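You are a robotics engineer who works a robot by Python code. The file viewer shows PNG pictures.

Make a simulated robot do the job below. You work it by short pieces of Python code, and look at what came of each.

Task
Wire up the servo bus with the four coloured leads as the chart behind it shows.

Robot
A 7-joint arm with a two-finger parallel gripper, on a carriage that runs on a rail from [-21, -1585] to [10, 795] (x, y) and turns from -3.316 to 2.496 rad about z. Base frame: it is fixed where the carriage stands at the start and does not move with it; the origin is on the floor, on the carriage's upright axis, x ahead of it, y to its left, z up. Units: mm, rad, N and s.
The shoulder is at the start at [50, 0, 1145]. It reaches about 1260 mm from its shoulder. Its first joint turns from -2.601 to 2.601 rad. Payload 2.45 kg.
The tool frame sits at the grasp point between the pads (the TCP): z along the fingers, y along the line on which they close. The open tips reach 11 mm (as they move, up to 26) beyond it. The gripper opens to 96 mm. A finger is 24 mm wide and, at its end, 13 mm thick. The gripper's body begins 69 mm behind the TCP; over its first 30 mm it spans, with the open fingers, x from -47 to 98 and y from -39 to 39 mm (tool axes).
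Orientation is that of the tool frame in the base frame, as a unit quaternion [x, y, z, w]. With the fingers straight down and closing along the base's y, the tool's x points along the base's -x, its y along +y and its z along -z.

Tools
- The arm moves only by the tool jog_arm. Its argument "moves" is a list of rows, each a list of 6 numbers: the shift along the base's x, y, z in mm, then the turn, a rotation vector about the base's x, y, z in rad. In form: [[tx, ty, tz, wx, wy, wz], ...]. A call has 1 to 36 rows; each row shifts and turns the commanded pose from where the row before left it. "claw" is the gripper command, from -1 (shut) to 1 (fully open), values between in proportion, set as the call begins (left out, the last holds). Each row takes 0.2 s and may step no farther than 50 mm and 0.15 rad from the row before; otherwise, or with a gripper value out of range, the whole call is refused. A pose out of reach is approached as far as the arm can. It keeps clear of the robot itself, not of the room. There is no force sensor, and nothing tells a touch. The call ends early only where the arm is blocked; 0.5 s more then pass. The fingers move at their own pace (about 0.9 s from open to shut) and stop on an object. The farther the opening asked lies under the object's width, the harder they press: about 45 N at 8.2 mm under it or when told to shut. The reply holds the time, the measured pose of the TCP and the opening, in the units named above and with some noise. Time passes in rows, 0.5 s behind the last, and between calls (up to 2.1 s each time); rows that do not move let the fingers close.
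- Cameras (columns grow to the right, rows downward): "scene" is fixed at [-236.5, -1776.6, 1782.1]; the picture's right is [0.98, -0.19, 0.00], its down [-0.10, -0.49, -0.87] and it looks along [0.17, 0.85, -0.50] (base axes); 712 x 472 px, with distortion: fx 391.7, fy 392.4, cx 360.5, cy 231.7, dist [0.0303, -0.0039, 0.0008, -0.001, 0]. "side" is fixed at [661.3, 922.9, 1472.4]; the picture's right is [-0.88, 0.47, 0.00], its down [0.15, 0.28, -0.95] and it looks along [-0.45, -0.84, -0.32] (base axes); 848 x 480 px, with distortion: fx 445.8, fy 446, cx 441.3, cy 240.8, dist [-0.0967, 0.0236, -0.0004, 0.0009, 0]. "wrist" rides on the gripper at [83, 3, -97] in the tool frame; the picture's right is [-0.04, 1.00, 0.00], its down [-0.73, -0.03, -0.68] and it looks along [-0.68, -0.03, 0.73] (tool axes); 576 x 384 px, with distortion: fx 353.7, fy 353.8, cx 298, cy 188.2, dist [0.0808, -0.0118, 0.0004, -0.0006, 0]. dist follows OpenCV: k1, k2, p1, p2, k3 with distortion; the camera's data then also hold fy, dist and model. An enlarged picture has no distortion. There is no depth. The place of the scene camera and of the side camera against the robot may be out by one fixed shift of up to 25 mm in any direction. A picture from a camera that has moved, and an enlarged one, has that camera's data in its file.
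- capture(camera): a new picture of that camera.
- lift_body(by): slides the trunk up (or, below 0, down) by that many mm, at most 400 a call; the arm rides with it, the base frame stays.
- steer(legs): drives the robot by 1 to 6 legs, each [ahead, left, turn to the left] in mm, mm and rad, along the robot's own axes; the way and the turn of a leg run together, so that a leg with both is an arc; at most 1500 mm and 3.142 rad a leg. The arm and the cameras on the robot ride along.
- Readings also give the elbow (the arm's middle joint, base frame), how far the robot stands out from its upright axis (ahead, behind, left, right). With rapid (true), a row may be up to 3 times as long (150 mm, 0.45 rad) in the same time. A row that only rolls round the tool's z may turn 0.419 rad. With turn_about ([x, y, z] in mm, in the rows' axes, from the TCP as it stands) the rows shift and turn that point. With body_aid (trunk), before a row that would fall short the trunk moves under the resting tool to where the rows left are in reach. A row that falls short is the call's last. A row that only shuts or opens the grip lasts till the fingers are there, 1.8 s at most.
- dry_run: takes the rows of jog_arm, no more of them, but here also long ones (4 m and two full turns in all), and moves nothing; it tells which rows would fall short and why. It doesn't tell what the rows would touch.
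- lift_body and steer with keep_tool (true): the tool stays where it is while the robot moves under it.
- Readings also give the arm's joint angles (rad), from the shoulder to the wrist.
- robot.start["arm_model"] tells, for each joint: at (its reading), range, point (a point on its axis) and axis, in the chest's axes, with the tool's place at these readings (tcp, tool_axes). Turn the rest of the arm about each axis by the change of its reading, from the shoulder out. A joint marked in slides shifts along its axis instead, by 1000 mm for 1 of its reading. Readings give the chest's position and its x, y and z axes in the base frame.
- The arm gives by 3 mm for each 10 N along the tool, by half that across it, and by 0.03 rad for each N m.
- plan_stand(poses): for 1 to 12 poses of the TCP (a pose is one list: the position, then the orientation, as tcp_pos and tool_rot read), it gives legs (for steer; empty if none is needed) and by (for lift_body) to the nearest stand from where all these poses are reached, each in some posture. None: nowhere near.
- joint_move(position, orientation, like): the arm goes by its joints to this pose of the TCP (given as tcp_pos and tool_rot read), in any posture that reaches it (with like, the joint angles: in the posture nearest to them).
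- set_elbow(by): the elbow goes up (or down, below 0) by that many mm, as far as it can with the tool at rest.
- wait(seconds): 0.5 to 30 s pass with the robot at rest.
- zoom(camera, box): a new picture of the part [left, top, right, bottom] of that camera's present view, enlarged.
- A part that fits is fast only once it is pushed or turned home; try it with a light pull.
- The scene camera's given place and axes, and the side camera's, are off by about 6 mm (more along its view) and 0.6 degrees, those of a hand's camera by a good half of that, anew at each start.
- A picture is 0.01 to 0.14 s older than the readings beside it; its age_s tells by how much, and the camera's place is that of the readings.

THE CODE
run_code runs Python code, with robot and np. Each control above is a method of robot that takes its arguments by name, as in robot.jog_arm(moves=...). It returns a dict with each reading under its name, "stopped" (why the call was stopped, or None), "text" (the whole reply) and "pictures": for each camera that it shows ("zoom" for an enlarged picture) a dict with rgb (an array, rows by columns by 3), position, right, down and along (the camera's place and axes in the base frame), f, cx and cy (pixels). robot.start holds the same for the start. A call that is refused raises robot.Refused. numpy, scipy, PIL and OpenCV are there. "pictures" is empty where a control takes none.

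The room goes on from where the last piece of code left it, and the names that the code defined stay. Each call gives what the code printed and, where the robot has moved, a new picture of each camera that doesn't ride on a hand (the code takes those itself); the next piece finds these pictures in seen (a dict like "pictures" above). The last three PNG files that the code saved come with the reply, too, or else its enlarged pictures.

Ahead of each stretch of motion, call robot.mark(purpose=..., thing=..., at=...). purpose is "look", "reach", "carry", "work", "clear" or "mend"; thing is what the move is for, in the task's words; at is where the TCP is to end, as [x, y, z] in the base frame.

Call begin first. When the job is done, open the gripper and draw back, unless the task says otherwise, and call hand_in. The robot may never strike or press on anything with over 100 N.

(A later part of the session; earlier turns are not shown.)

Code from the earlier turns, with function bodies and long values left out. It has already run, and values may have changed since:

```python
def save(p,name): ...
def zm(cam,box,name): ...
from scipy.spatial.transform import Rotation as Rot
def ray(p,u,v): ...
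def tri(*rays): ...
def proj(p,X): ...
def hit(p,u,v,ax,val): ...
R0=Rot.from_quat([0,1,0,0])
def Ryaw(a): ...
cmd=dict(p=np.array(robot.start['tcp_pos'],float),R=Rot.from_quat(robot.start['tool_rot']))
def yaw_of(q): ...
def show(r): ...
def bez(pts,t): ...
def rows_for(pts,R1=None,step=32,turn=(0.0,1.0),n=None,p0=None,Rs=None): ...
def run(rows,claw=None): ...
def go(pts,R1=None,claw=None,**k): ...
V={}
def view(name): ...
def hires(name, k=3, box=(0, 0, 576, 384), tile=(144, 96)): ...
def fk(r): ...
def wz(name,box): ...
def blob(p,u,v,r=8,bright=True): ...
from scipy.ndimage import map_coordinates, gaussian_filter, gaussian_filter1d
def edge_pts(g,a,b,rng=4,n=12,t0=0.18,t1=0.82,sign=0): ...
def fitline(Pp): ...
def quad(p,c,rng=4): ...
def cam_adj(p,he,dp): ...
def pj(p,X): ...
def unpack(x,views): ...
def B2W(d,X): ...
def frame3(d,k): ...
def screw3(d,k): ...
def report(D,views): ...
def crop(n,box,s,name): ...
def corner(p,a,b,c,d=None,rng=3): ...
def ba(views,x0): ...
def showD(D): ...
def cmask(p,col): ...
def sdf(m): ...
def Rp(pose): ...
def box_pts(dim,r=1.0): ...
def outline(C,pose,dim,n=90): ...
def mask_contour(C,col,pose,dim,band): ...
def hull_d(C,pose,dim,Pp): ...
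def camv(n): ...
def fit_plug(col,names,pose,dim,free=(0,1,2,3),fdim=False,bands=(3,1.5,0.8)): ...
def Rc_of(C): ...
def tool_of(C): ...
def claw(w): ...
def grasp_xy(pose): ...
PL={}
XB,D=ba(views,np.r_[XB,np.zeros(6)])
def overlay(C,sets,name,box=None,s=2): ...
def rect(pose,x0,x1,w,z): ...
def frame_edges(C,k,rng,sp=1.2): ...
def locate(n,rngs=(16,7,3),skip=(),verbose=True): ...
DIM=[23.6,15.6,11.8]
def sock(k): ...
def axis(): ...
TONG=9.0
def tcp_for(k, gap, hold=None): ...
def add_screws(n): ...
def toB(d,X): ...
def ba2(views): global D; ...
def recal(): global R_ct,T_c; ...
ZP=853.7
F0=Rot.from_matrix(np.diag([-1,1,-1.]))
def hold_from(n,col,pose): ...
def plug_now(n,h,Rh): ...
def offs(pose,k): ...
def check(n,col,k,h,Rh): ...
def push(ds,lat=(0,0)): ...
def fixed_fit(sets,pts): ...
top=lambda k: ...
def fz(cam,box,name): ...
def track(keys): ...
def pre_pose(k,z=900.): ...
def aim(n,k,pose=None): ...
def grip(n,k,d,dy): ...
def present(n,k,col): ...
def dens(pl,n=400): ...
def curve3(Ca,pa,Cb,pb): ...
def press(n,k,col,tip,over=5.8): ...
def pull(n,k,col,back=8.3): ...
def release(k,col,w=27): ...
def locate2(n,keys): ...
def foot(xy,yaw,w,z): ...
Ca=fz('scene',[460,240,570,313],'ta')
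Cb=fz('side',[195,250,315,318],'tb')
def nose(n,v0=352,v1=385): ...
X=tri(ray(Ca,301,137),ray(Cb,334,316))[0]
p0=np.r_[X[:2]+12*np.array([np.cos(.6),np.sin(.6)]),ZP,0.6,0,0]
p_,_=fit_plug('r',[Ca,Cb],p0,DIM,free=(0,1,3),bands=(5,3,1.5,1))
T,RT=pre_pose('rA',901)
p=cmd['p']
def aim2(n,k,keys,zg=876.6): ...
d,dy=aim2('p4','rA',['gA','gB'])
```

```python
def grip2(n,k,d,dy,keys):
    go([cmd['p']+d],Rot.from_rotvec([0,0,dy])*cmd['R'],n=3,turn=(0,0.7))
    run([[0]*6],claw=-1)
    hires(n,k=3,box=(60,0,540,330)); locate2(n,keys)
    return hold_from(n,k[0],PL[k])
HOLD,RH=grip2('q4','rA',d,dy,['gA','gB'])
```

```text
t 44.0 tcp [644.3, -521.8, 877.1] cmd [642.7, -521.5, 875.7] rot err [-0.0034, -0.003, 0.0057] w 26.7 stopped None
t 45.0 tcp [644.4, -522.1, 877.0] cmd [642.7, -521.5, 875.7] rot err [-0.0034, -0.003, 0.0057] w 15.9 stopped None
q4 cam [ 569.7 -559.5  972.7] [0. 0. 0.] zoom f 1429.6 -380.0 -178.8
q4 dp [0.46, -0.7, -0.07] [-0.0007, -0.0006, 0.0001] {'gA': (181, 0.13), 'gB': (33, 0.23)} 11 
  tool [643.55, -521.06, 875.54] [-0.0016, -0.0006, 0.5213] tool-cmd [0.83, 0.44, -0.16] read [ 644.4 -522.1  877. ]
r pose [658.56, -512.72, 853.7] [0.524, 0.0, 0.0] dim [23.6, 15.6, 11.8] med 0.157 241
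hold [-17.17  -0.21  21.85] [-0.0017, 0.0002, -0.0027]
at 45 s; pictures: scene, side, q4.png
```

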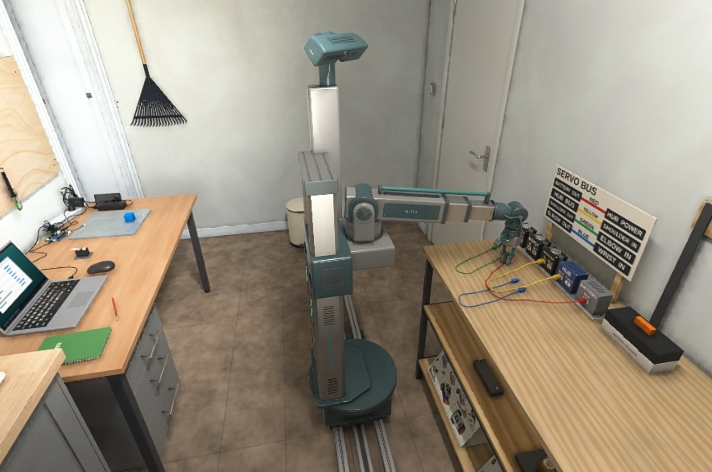

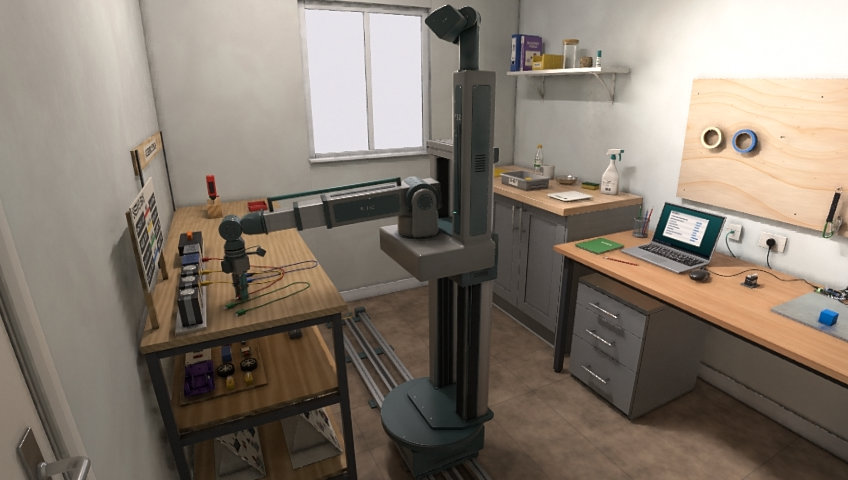

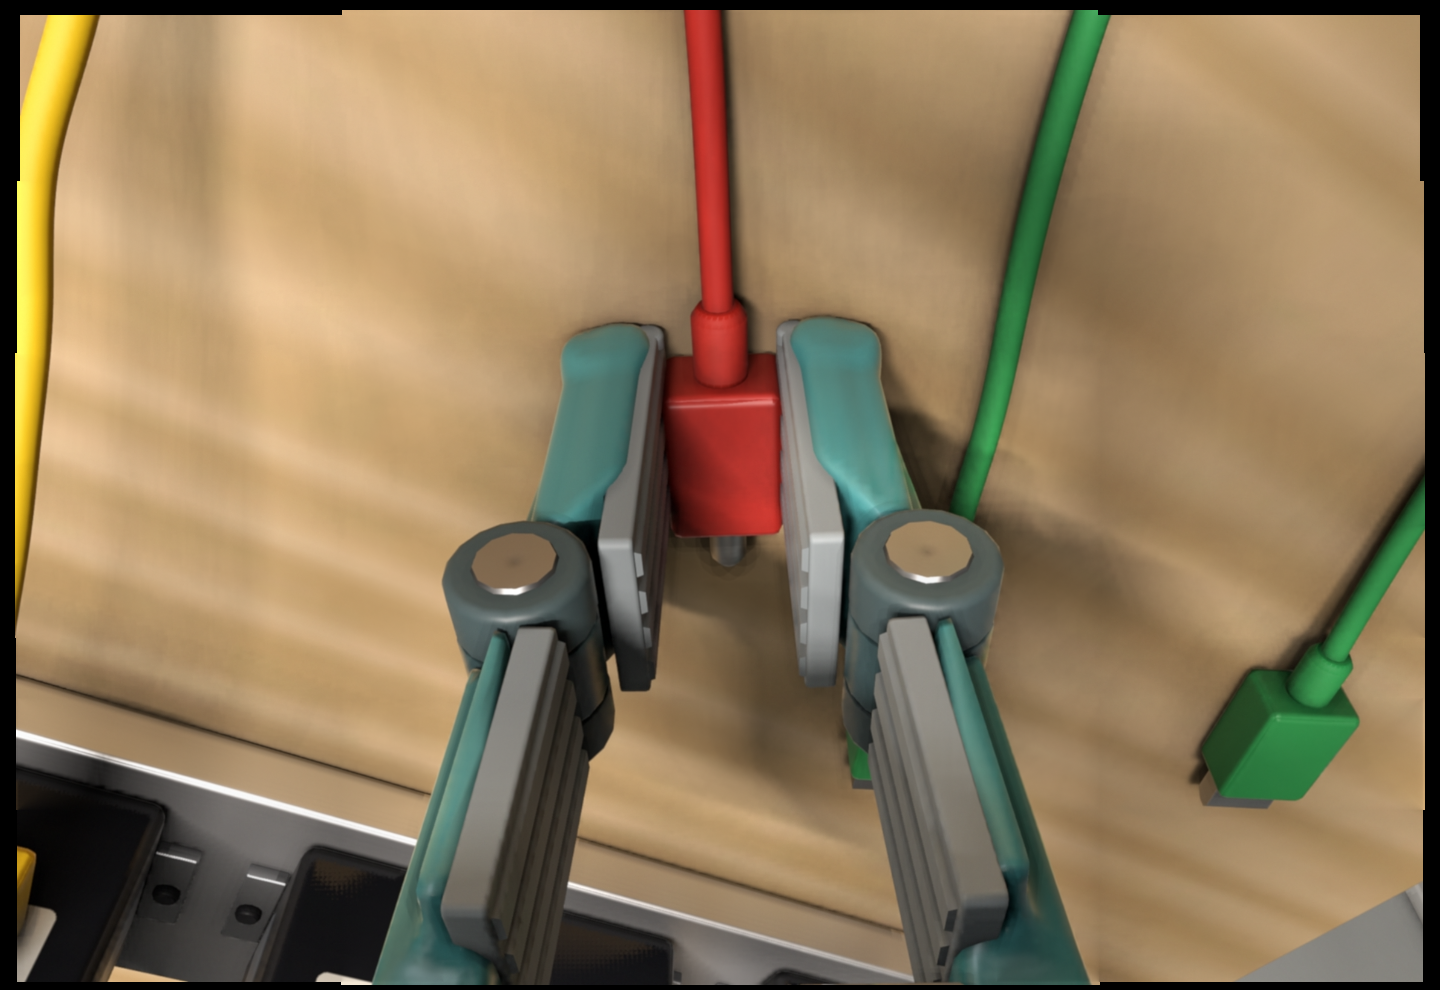

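```python
RH=Rot.from_rotvec([0.0,0.0,-0.003])*F0; HOLD[1]=-0.25
OFF=np.array([1.6,-0.5,0.9])
T=tcp_for('hPOW',TONG+5)-OFF; print(T)
robot.mark(purpose='carry',thing='red lead, second plug to HUB POWER',at=(T+[14,0,0]).tolist())
pts=[[642,-522,1010],[635,-570,1015],[620,-760,1015],[625,T[1]-35,965],[T[0]-50,T[1]-2,T[2]],T]
rows=rows_for(pts,Ryaw(D['psi']),step=28,turn=(0.2,0.92)); print((cmd['p']+np.cumsum(np.array(rows)[:,:3],0)).round(0).tolist())
r=run(rows)
tip=present('l1','hPOW','r'); Ca=fz('scene',[445,235,595,335],'ta')
```

```text
[ 728.39 -744.68  913.28]
[[643.0, -522.0, 889.0], [642.0, -523.0, 908.0], [642.0, -528.0, 932.0], [640.0, -540.0, 957.0], [638.0, -563.0, 979.0], [636.0, -594.0, 992.0], [634.0, -629.0, 997.0], [633.0, -665.0, 995.0], [635.0, -700.0, 987.0], [642.0, -730.0, 973.0], [656.0, -749.0, 952.0], [677.0, -752.0, 933.0], [698.0, -749.0, 920.0], [716.0, -746.0, 915.0], [728.0, -745.0, 913.0]]
t 48.5 tcp [730.3, -746.8, 911.7] cmd [728.4, -744.7, 913.3] rot err [0.0, 0.0, 0.0056] w 15.9 stopped None
l1 cam [ 646.2 -743.3 1008.5] [0. 0. 0.] zoom f 1429.6 -380.0 -178.8
l1 dp [1.22, 1.2, 0.39] [-0.0003, 0.0001, 0.0005] med px 0.04 {'sOUT': 13, 'hBUS': 26, 'hPOW': 25, 'bOUT': 33} 
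  tool [730.4, -745.04, 911.69] [0.0005, 0.0011, -0.0065] tool-cmd [2.01, -0.36, -1.59]
pred [ 747.54 -745.39  889.83] [-0.0035, 0.0011, 0.0005] tip, front rel. socket [-4.62  0.32 -2.51] [-13.62   0.24  -2.5 ]
r pose [747.17, -745.42, 889.83] [-0.0138, 0.0011, 0.0005] dim [23.6, 15.6, 11.8] med 0.177 235
fit tip, front [-4.99  0.19 -2.51] [-13.99   0.21  -2.5 ]
at 48 s; pictures: scene, side, l1.png, o.png, ta.png
```

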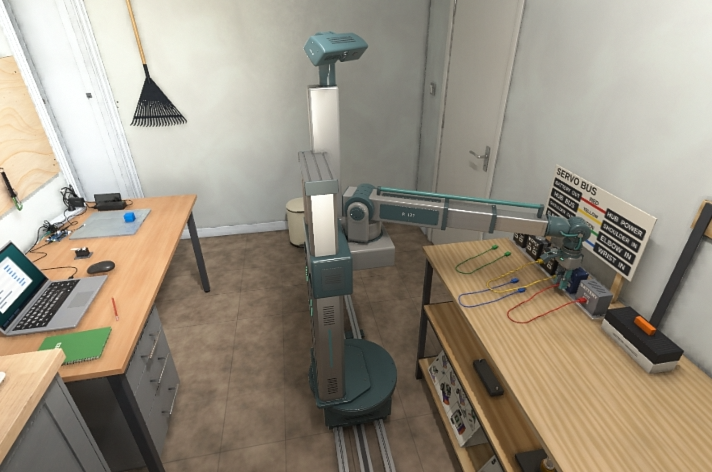

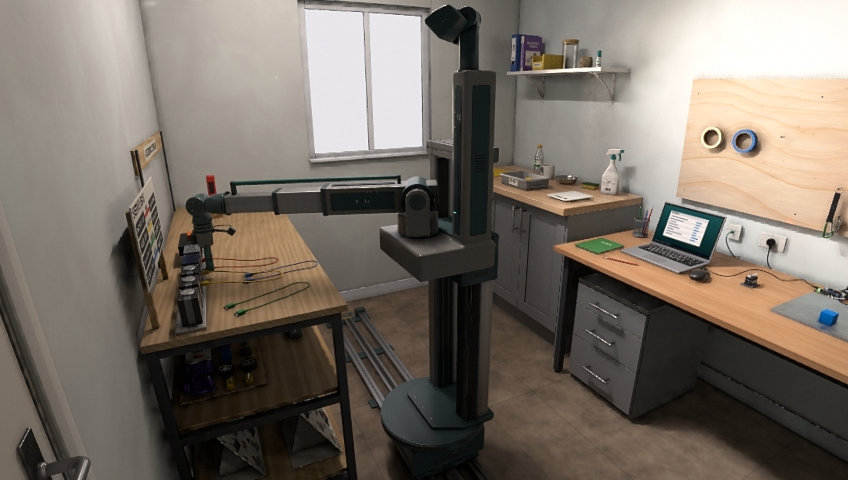

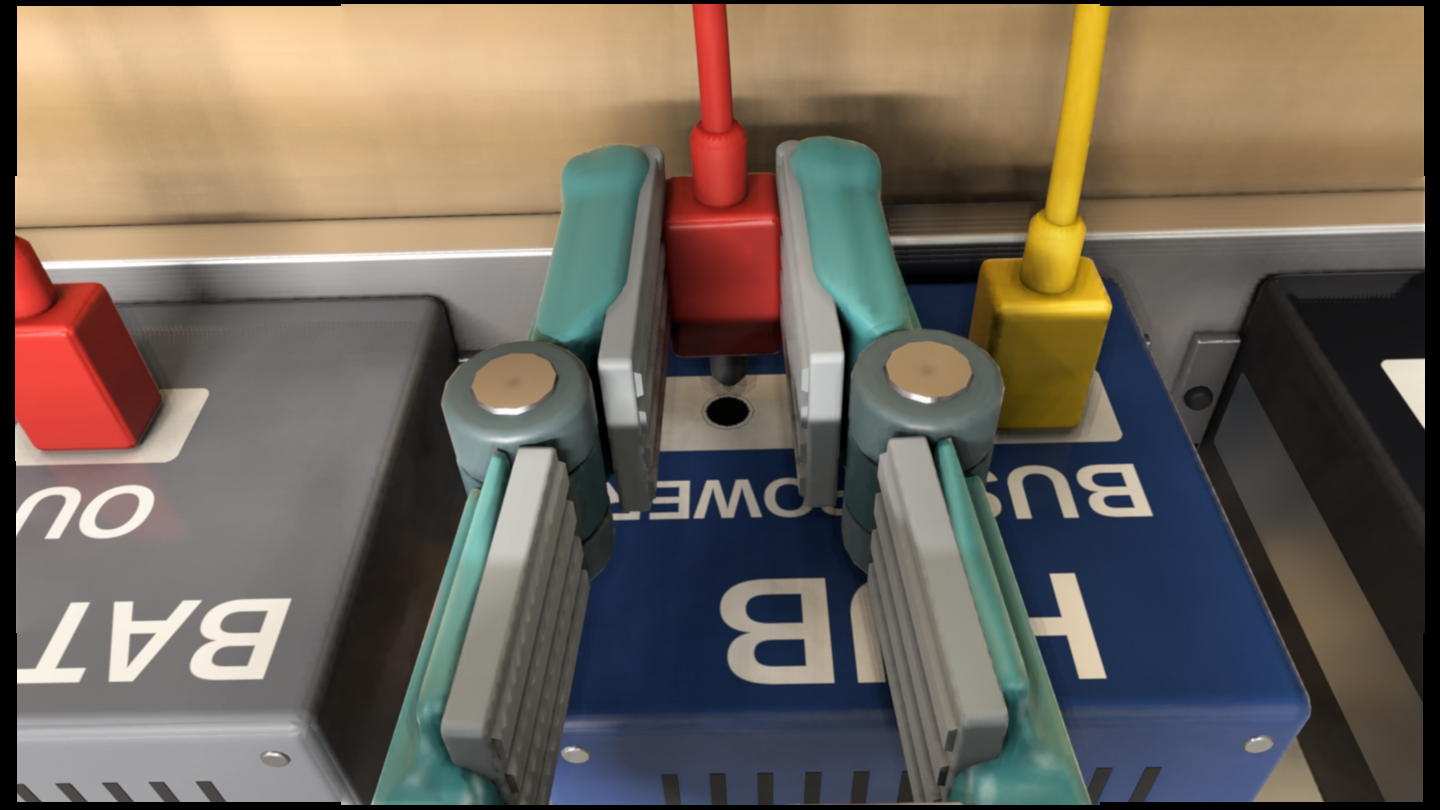

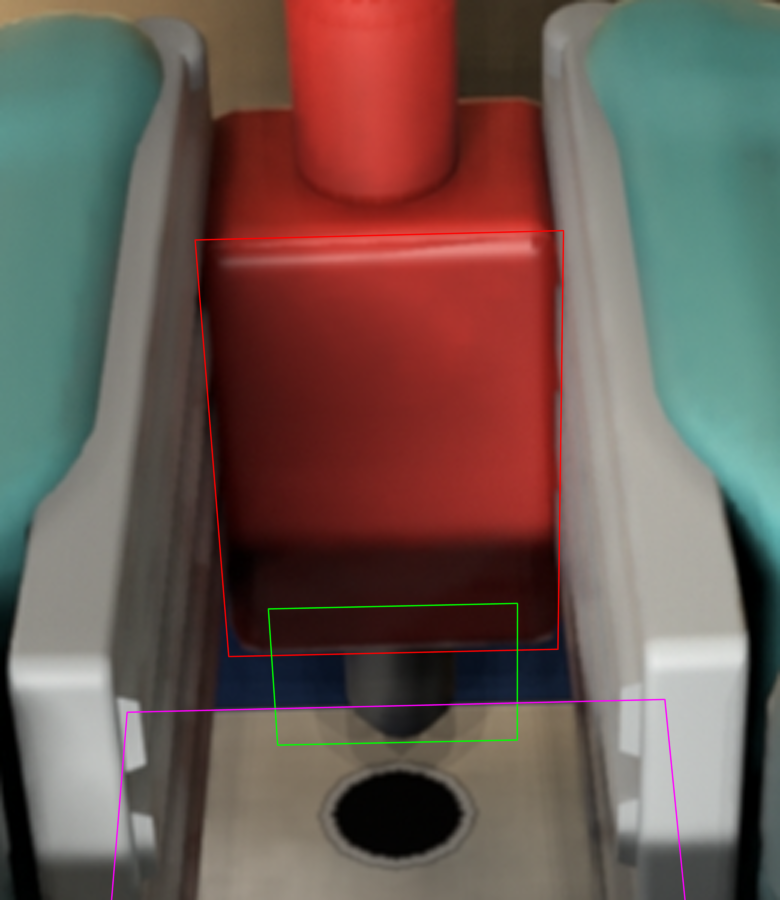

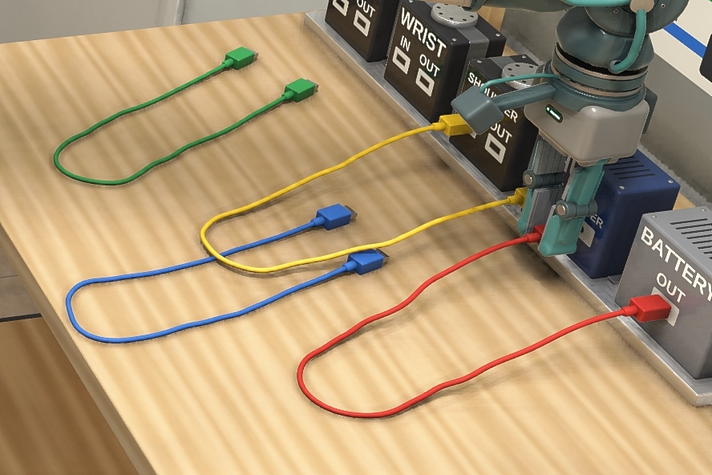

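```python
tip=present('l1b','hPOW','r'); print(robot.capture(camera='wrist')['pictures']['wrist']['position'])
```

```text
l1b cam [ 646.2 -743.3 1008.5] [0. 0. 0.] zoom f 1429.6 -380.0 -178.8
l1b dp [1.22, 1.2, 0.38] [-0.0003, 0.0001, 0.0005] med px 0.04 {'sOUT': 13, 'hBUS': 26, 'hPOW': 25, 'bOUT': 33} 
  tool [730.4, -745.04, 911.69] [0.0005, 0.0011, -0.0065] tool-cmd [2.01, -0.36, -1.58]
pred [ 747.55 -745.39  889.83] [-0.0035, 0.0011, 0.0005] tip, front rel. socket [-4.62  0.32 -2.51] [-13.62   0.24  -2.5 ]
r pose [747.14, -745.45, 889.83] [-0.0172, 0.0011, 0.0005] dim [23.6, 15.6, 11.8] med 0.157 228
fit tip, front [-5.02  0.13 -2.51] [-14.02   0.18  -2.5 ]
[ 646.2 -743.3 1008.5]
at 48 s; pictures: l1b.png, o.png
```

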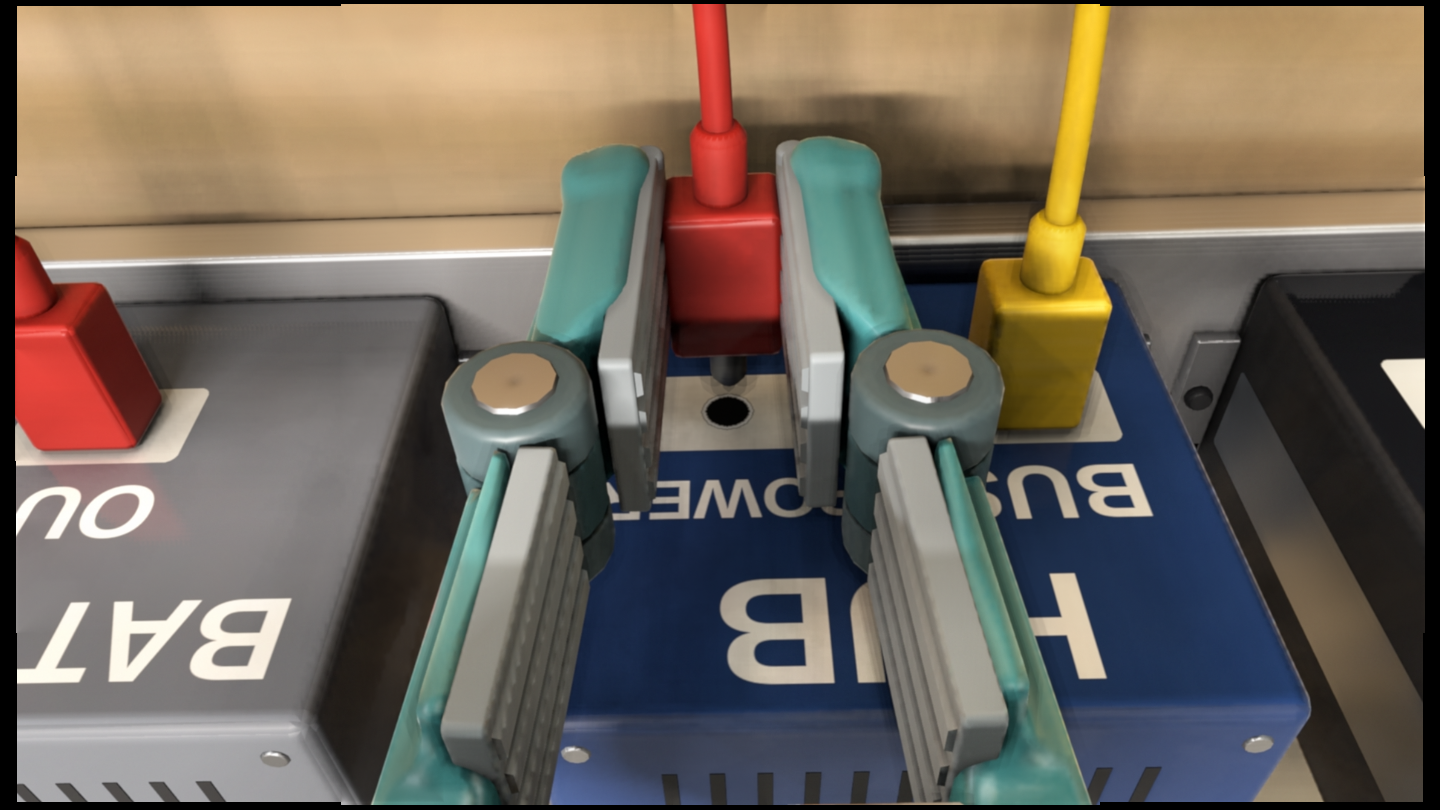

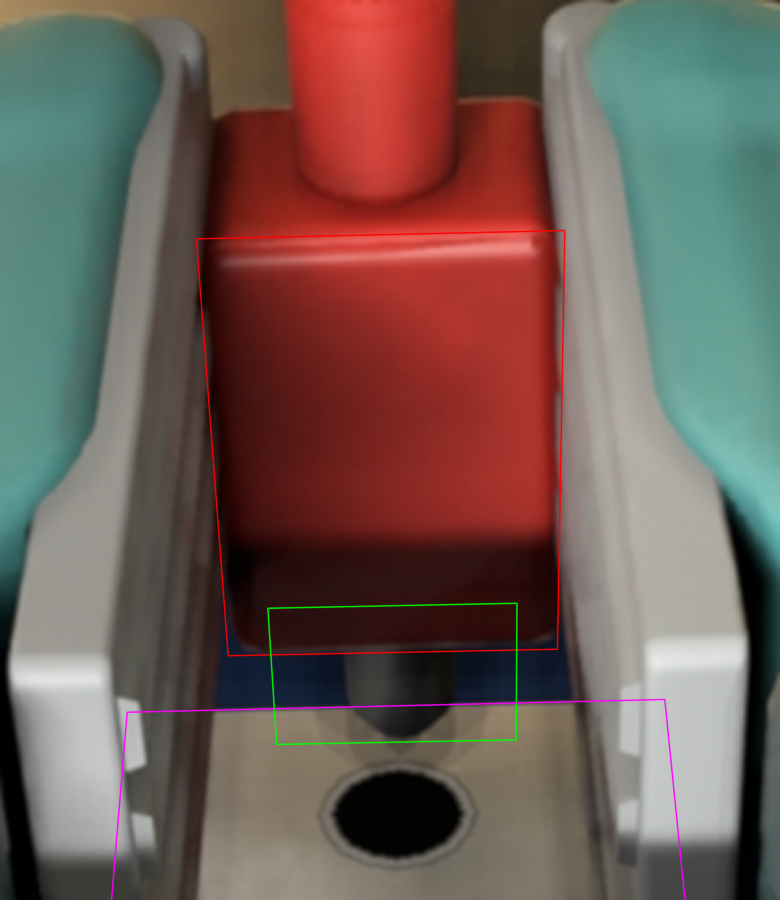

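```python
r=run(push([1.8,1.8],(-0.25,2.4)))
tip=present('l2','hPOW','r')
```

```text
t 49.2 tcp [733.1, -746.1, 913.3] cmd [732.0, -745.0, 915.7] rot err [0.0, 0.0, 0.0056] w 15.9 stopped None
l2 cam [ 648.7 -741.5 1010.9] [0. 0. 0.] zoom f 1429.6 -380.0 -178.8
l2 dp [1.1, -0.07, 0.8] [-0.0003, 0.0001, -0.0003] med px 0.04 {'sOUT': 16, 'hBUS': 24, 'hPOW': 17, 'bOUT': 32} 
  tool [732.83, -744.44, 914.54] [0.0007, 0.0007, -0.0058] tool-cmd [0.84, 0.53, -1.14]
pred [ 749.98 -744.77  892.68] [-0.0028, 0.0007, 0.0007] tip, front rel. socket [-2.19  0.97  0.34] [-11.19   0.89   0.35]
r pose [749.68, -744.83, 892.68] [-0.0157, 0.0007, 0.0007] dim [23.6, 15.6, 11.8] med 0.17 235
fit tip, front [-2.48  0.79  0.34] [-11.48   0.83   0.35]
at 49 s; pictures: scene, side, l2.png, o.png
```

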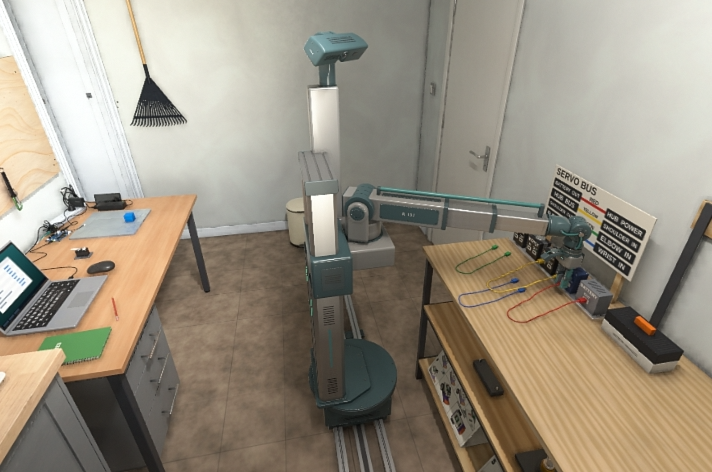

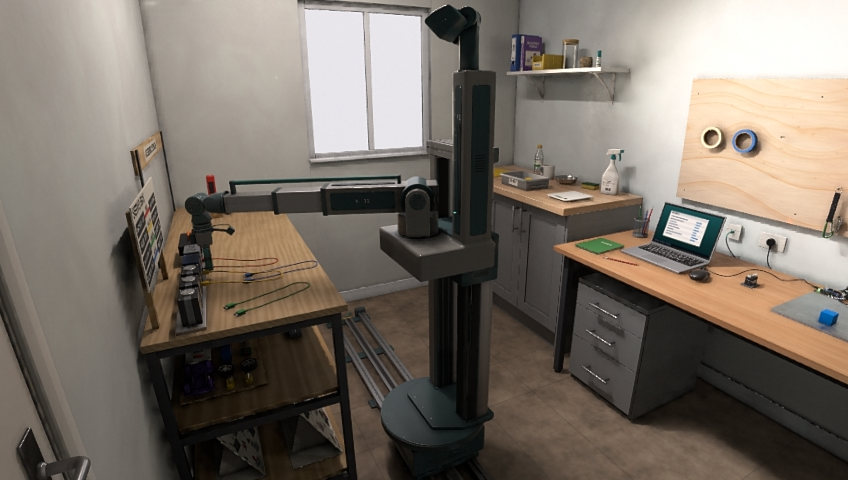

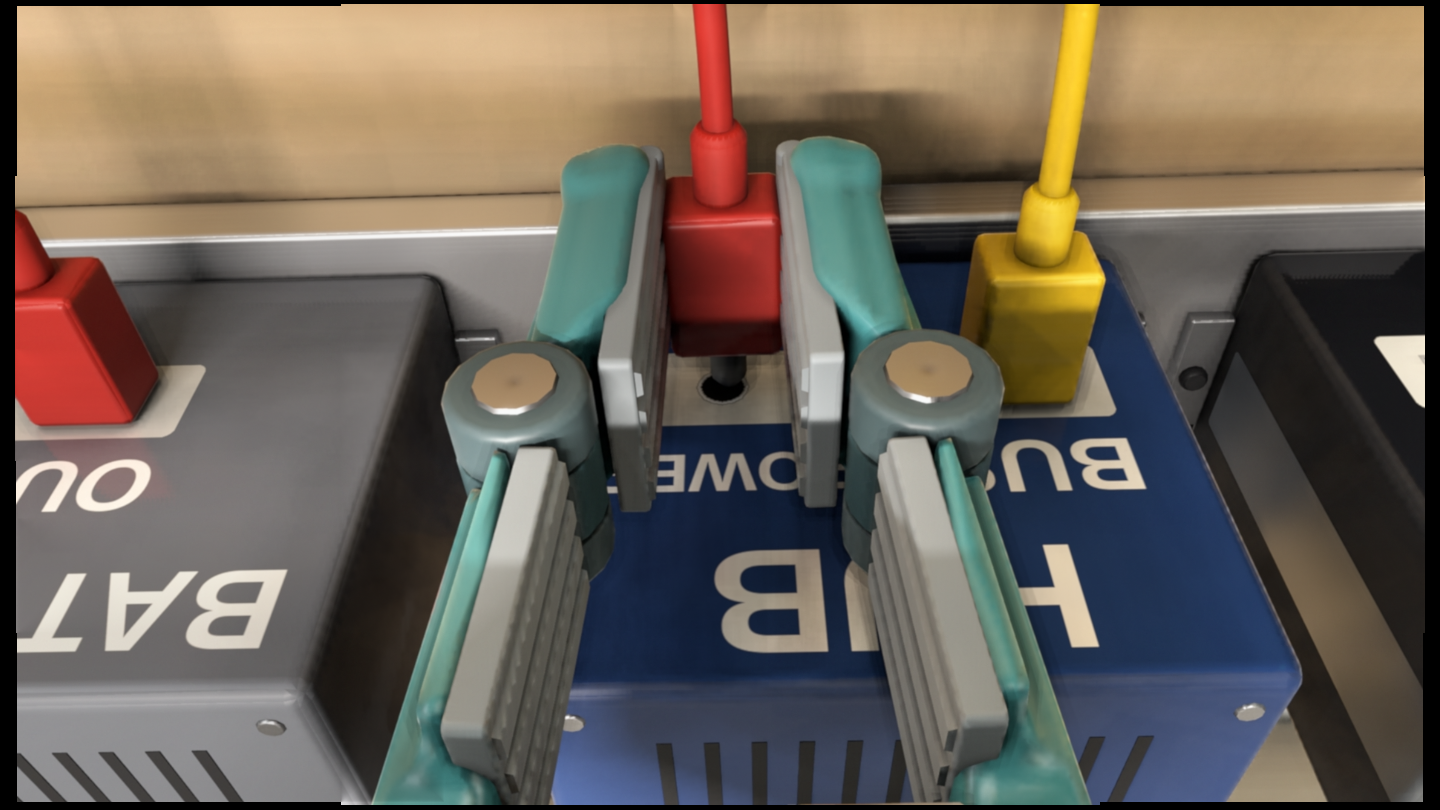

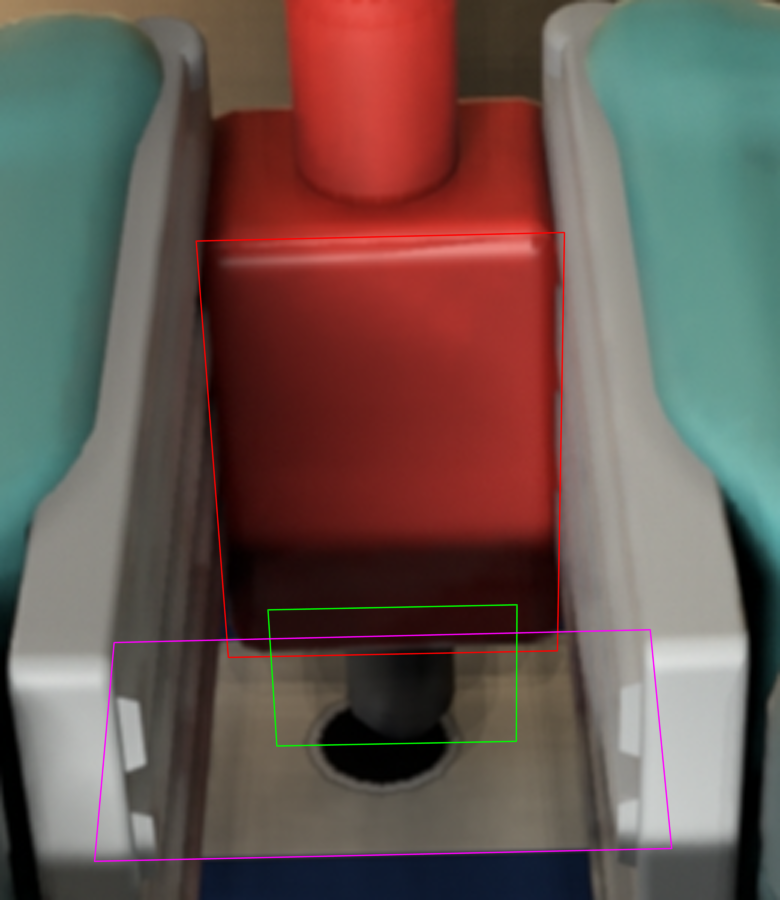

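```python
front=press('l3','hPOW','r',np.array([-2.3,0.85,0.34]),over=5.8); print(nose('l3'))
```

```text
t 50.5 tcp [745.1, -747.5, 915.1] cmd [749.1, -746.0, 915.3] rot err [0.0021, 0.014, 0.0076] w 15.9 stopped None
l3 cam [ 662.5 -743.1 1013. ] [0. 0. 0.] zoom f 1429.6 -380.0 -178.8
l3 dp [-0.45, 0.54, 0.59] [-0.002, 0.0005, 0.0006] med px 0.05 {'sOUT': 2, 'hBUS': 25, 'bOUT': 29} 
  tool [743.72, -745.52, 915.29] [0.0004, 0.0145, -0.0067] tool-cmd [-5.36, 0.5, -0.04]
pred [ 760.57 -745.88  893.2 ] [-0.0037, 0.0145, 0.0004] tip, front rel. socket [ 8.41 -0.02  0.74] [-0.59 -0.09  0.87]
r pose [760.85, -745.9, 893.2] [-0.0086, 0.0145, 0.0004] dim [23.6, 15.6, 11.8] med 0.176 180
fit tip, front [ 8.69 -0.09  0.74] [-0.31 -0.11  0.87]
(np.float64(368.23), np.float64(220.39))
at 51 s; pictures: scene, side, l3.png, o.png
```

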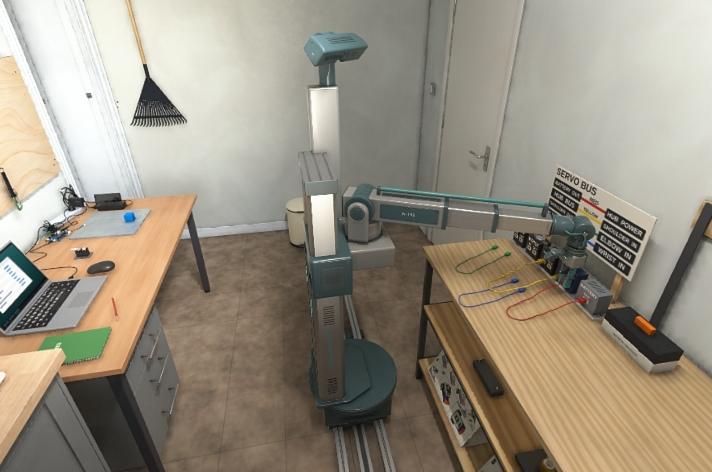

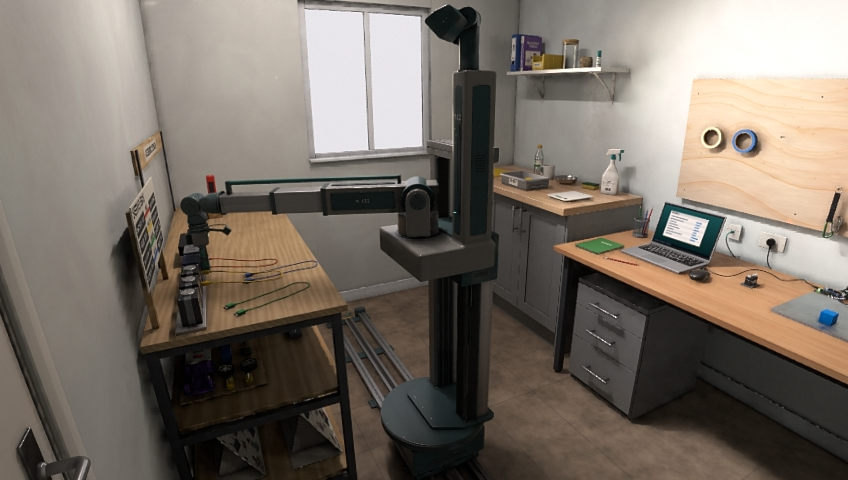

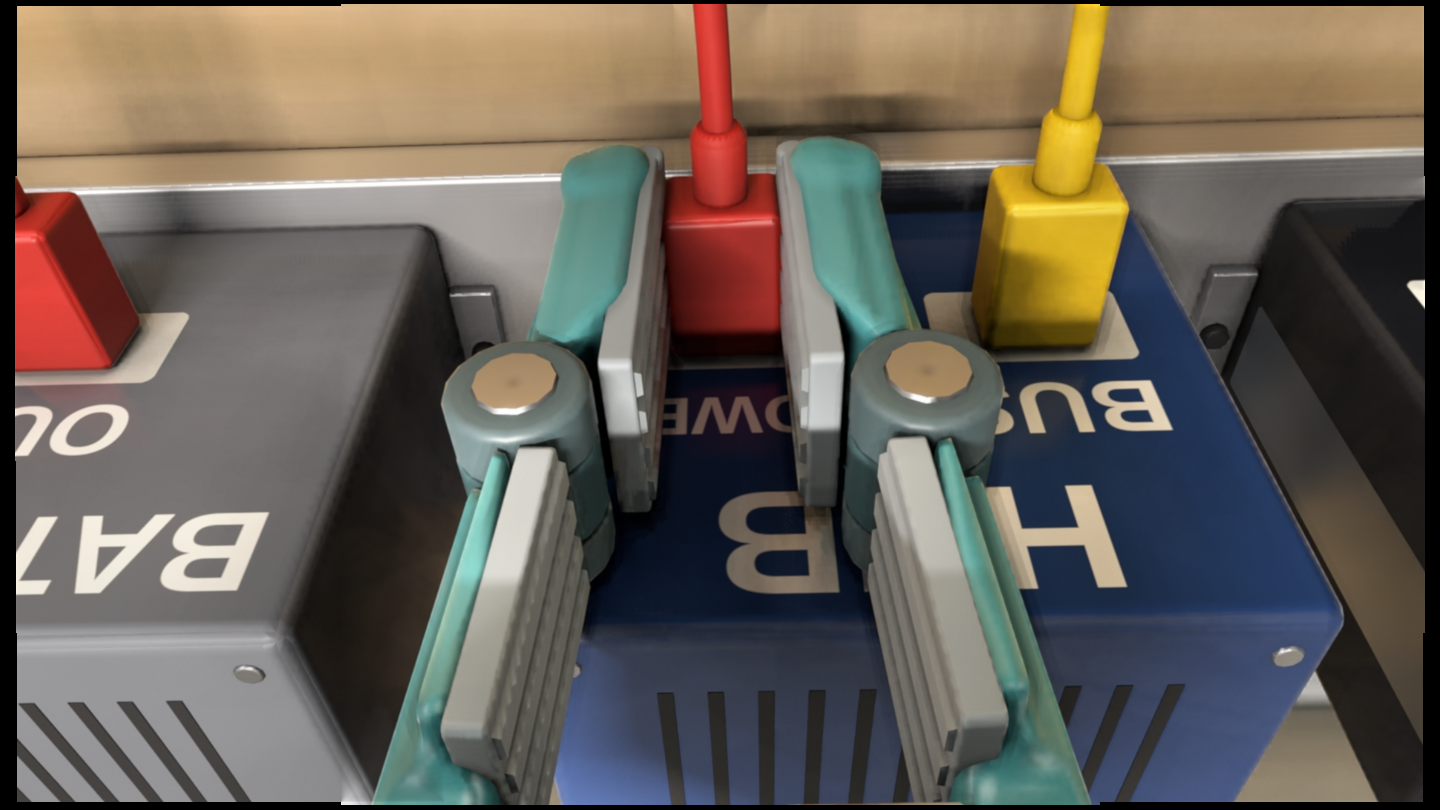

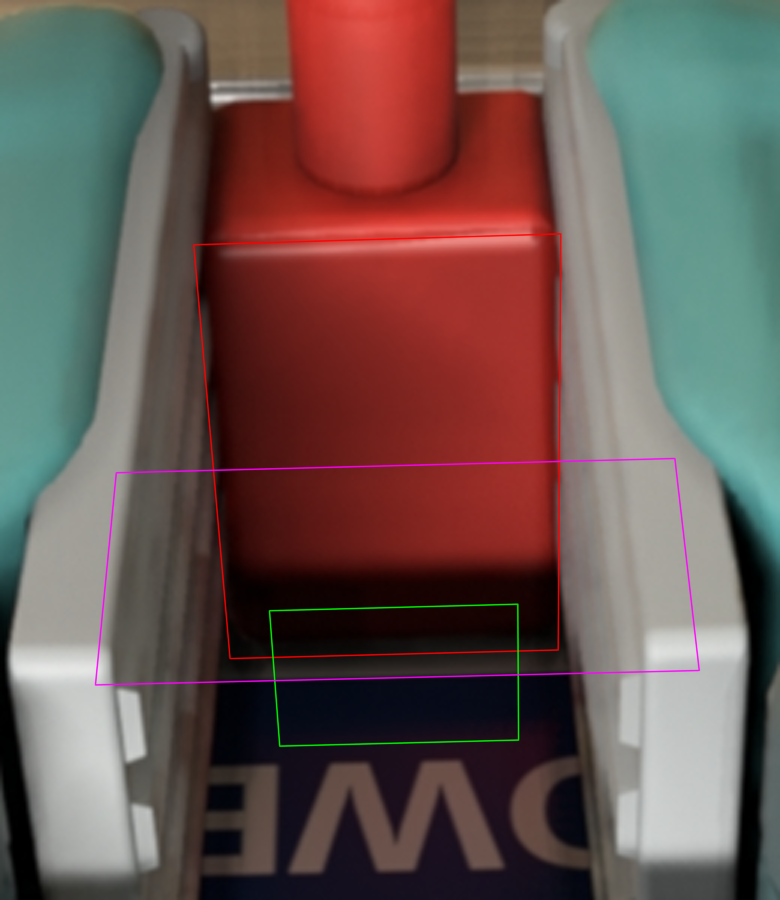

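```python
pull('l4','hPOW','r',8.6); print(nose('l4'))
Ca=fz('scene',[460,240,570,313],'ta'); Cb=fz('side',[195,250,315,318],'tb')
for k in['gA','gB']:
    p_,_=fit_plug('g',[Ca,Cb],PL[k],DIM,free=(0,1,3),bands=(3,1.5,1)); print(p_[:2]-PL[k][:2])
```

```text
t 51.2 tcp [744.8, -747.4, 914.7] cmd [740.5, -745.9, 915.3] rot err [-0.0, -0.002, 0.0056] w 15.9 stopped None
l4 cam [ 660.3 -743.1 1012.7] [0. 0. 0.] zoom f 1429.6 -380.0 -178.8
l4 dp [0.07, 0.82, -0.6] [0.0007, 0.0008, 0.0003] med px 0.04 {'sOUT': 2, 'hBUS': 26, 'bOUT': 29} 
  tool [743.43, -745.44, 914.98] [-0.0014, 0.0003, -0.0068] tool-cmd [2.95, 0.48, -0.36]
front rel. socket [-0.57 -0.05  0.79]
(np.float64(368.94), np.float64(220.5))
g pose [669.64, -395.85, 853.33] [0.3792, 0.0, 0.0] dim [23.6, 15.6, 11.8] med 0.375 96
[-0.18 -0.12]
g pose [695.93, -458.26, 853.63] [0.4211, 0.0, 0.0] dim [23.6, 15.6, 11.8] med 0.4 96
[-0.5   0.03]
at 51 s; pictures: scene, side, l4.png, ta.png, tb.png
```

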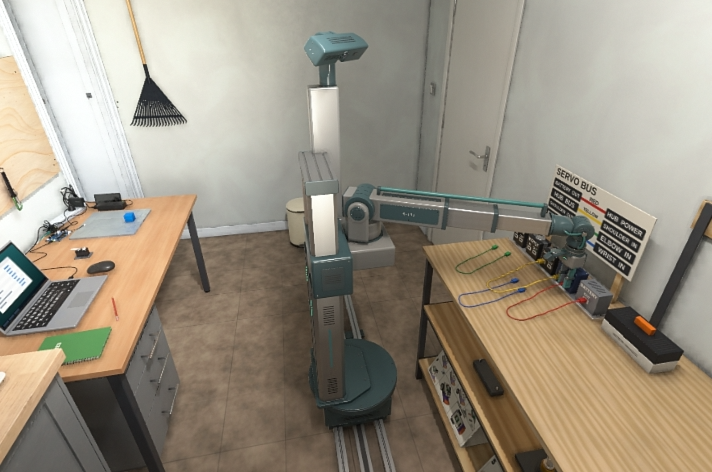

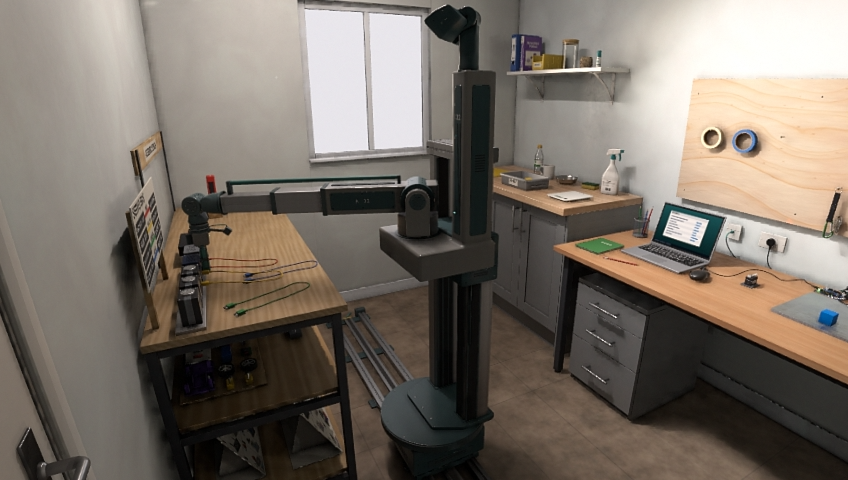

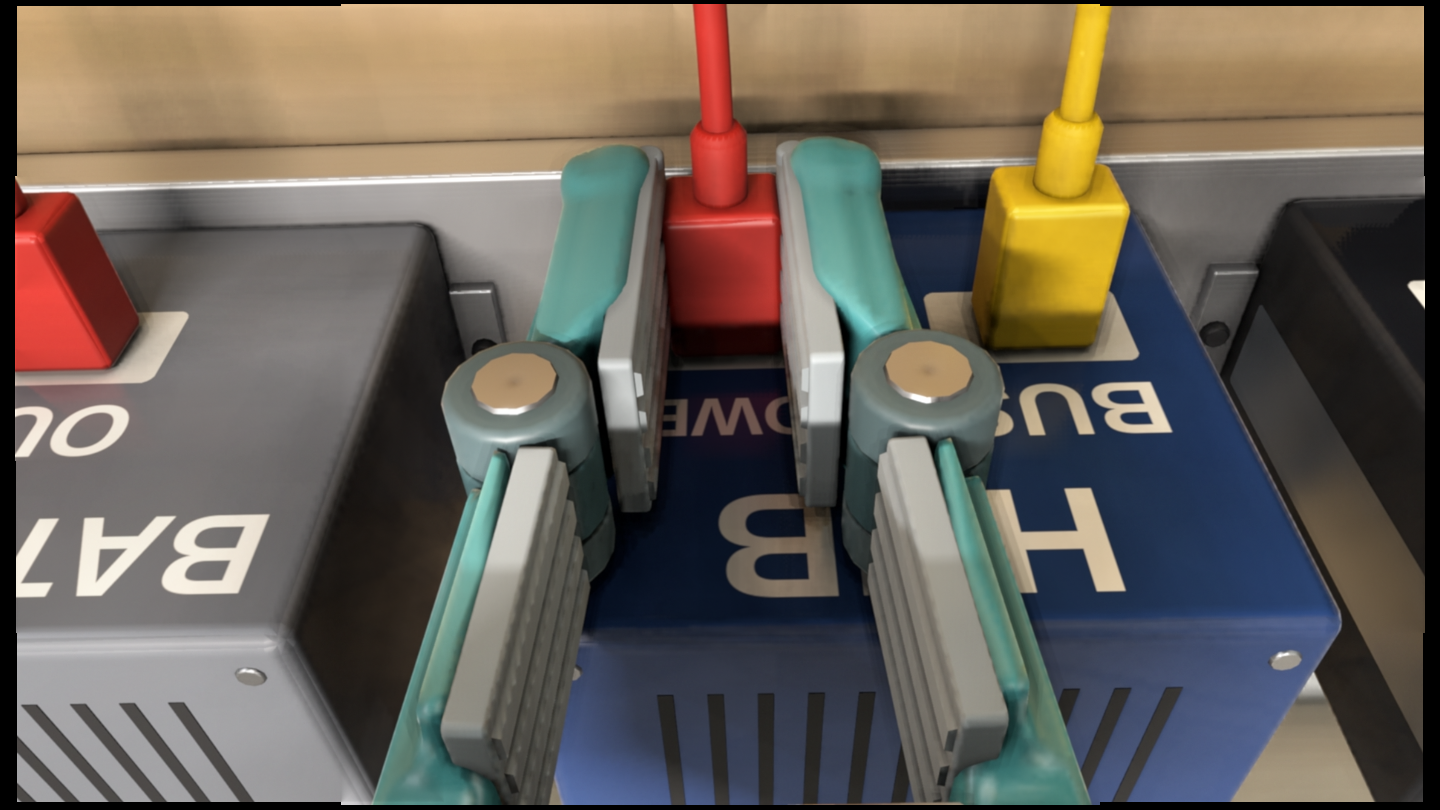

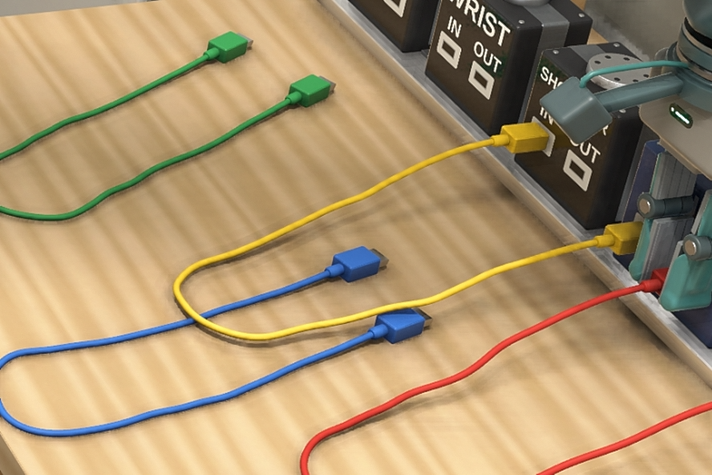

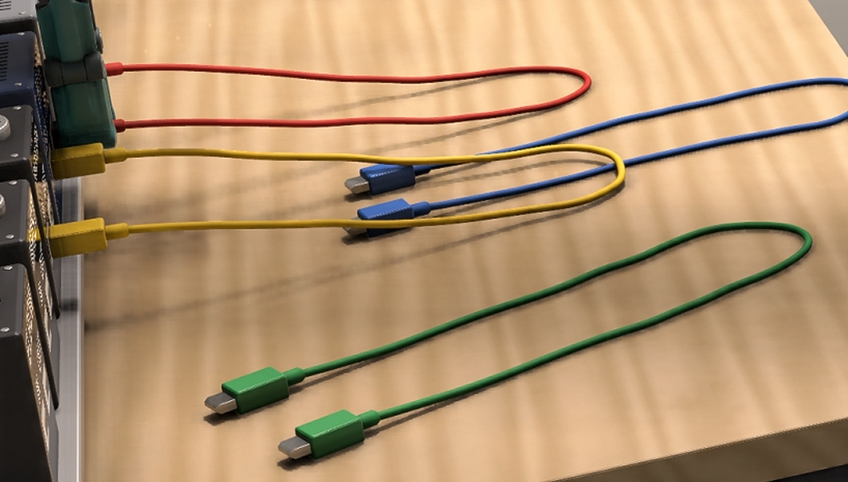

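```python
def path(pts,R1,**k):
    rows=rows_for(pts,R1,**k); print((cmd['p']+np.cumsum(np.array(rows)[:,:3],0)).round(0).astype(int).tolist()); return rows
release('hPOW','r',27)
OFF=np.array([1.0,0.2,0.5])
T,RT=pre_pose('gA',901); print(T)
robot.mark(purpose='reach',thing='green lead, first plug',at=np.r_[grasp_xy(PL['gA']),876].tolist())
p=cmd['p']
rows=path([p+[-5,0,50],p+[-12,0,65],[690,-600,975],[T[0]+5,T[1]-30,965],[T[0],T[1],935],T],RT,step=32,turn=(0.2,0.85))
r=run(rows)
d,dy=aim2('p5','gA',['gB','gA'])
```

```text
t 51.9 tcp [740.6, -746.1, 916.1] cmd [740.5, -745.9, 915.3] rot err [-0.0, -0.004, 0.0056] w 26.8 stopped None
[ 653.66 -402.47  900.5 ]
[[739, -745, 931], [733, -736, 951], [724, -711, 963], [715, -677, 968], [705, -640, 969], [695, -600, 968], [686, -559, 965], [677, -520, 960], [669, -482, 953], [662, -449, 944], [657, -422, 932], [654, -406, 916], [654, -402, 900]]
t 55.0 tcp [653.5, -402.3, 899.7] cmd [653.7, -402.5, 900.5] rot err [-0.0055, -0.0032, -0.0008] w 26.8 stopped None
p5 cam [ 575.1 -431.6  995.6] [0. 0. 0.] zoom f 1429.6 -380.0 -178.8
p5 dp [0.6, -0.49, 0.86] [-0.0, 0.0007, 0.0001] {'gB': (224, 0.12), 'gA': (227, 0.11)} 99 
  tool [653.06, -401.95, 899.26] [-0.0025, 0.0008, 0.4038] tool-cmd [-0.61, 0.52, -1.24] read [ 653.5 -402.3  899.7]
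g pose [669.56, -395.85, 853.7] [0.4041, 0.0, 0.0] dim [23.6, 15.6, 11.8] med 0.116 227
to grasp [  1.33  -0.38 -22.66] yaw 0.0003
at 55 s; pictures: scene, side, p5.png
```

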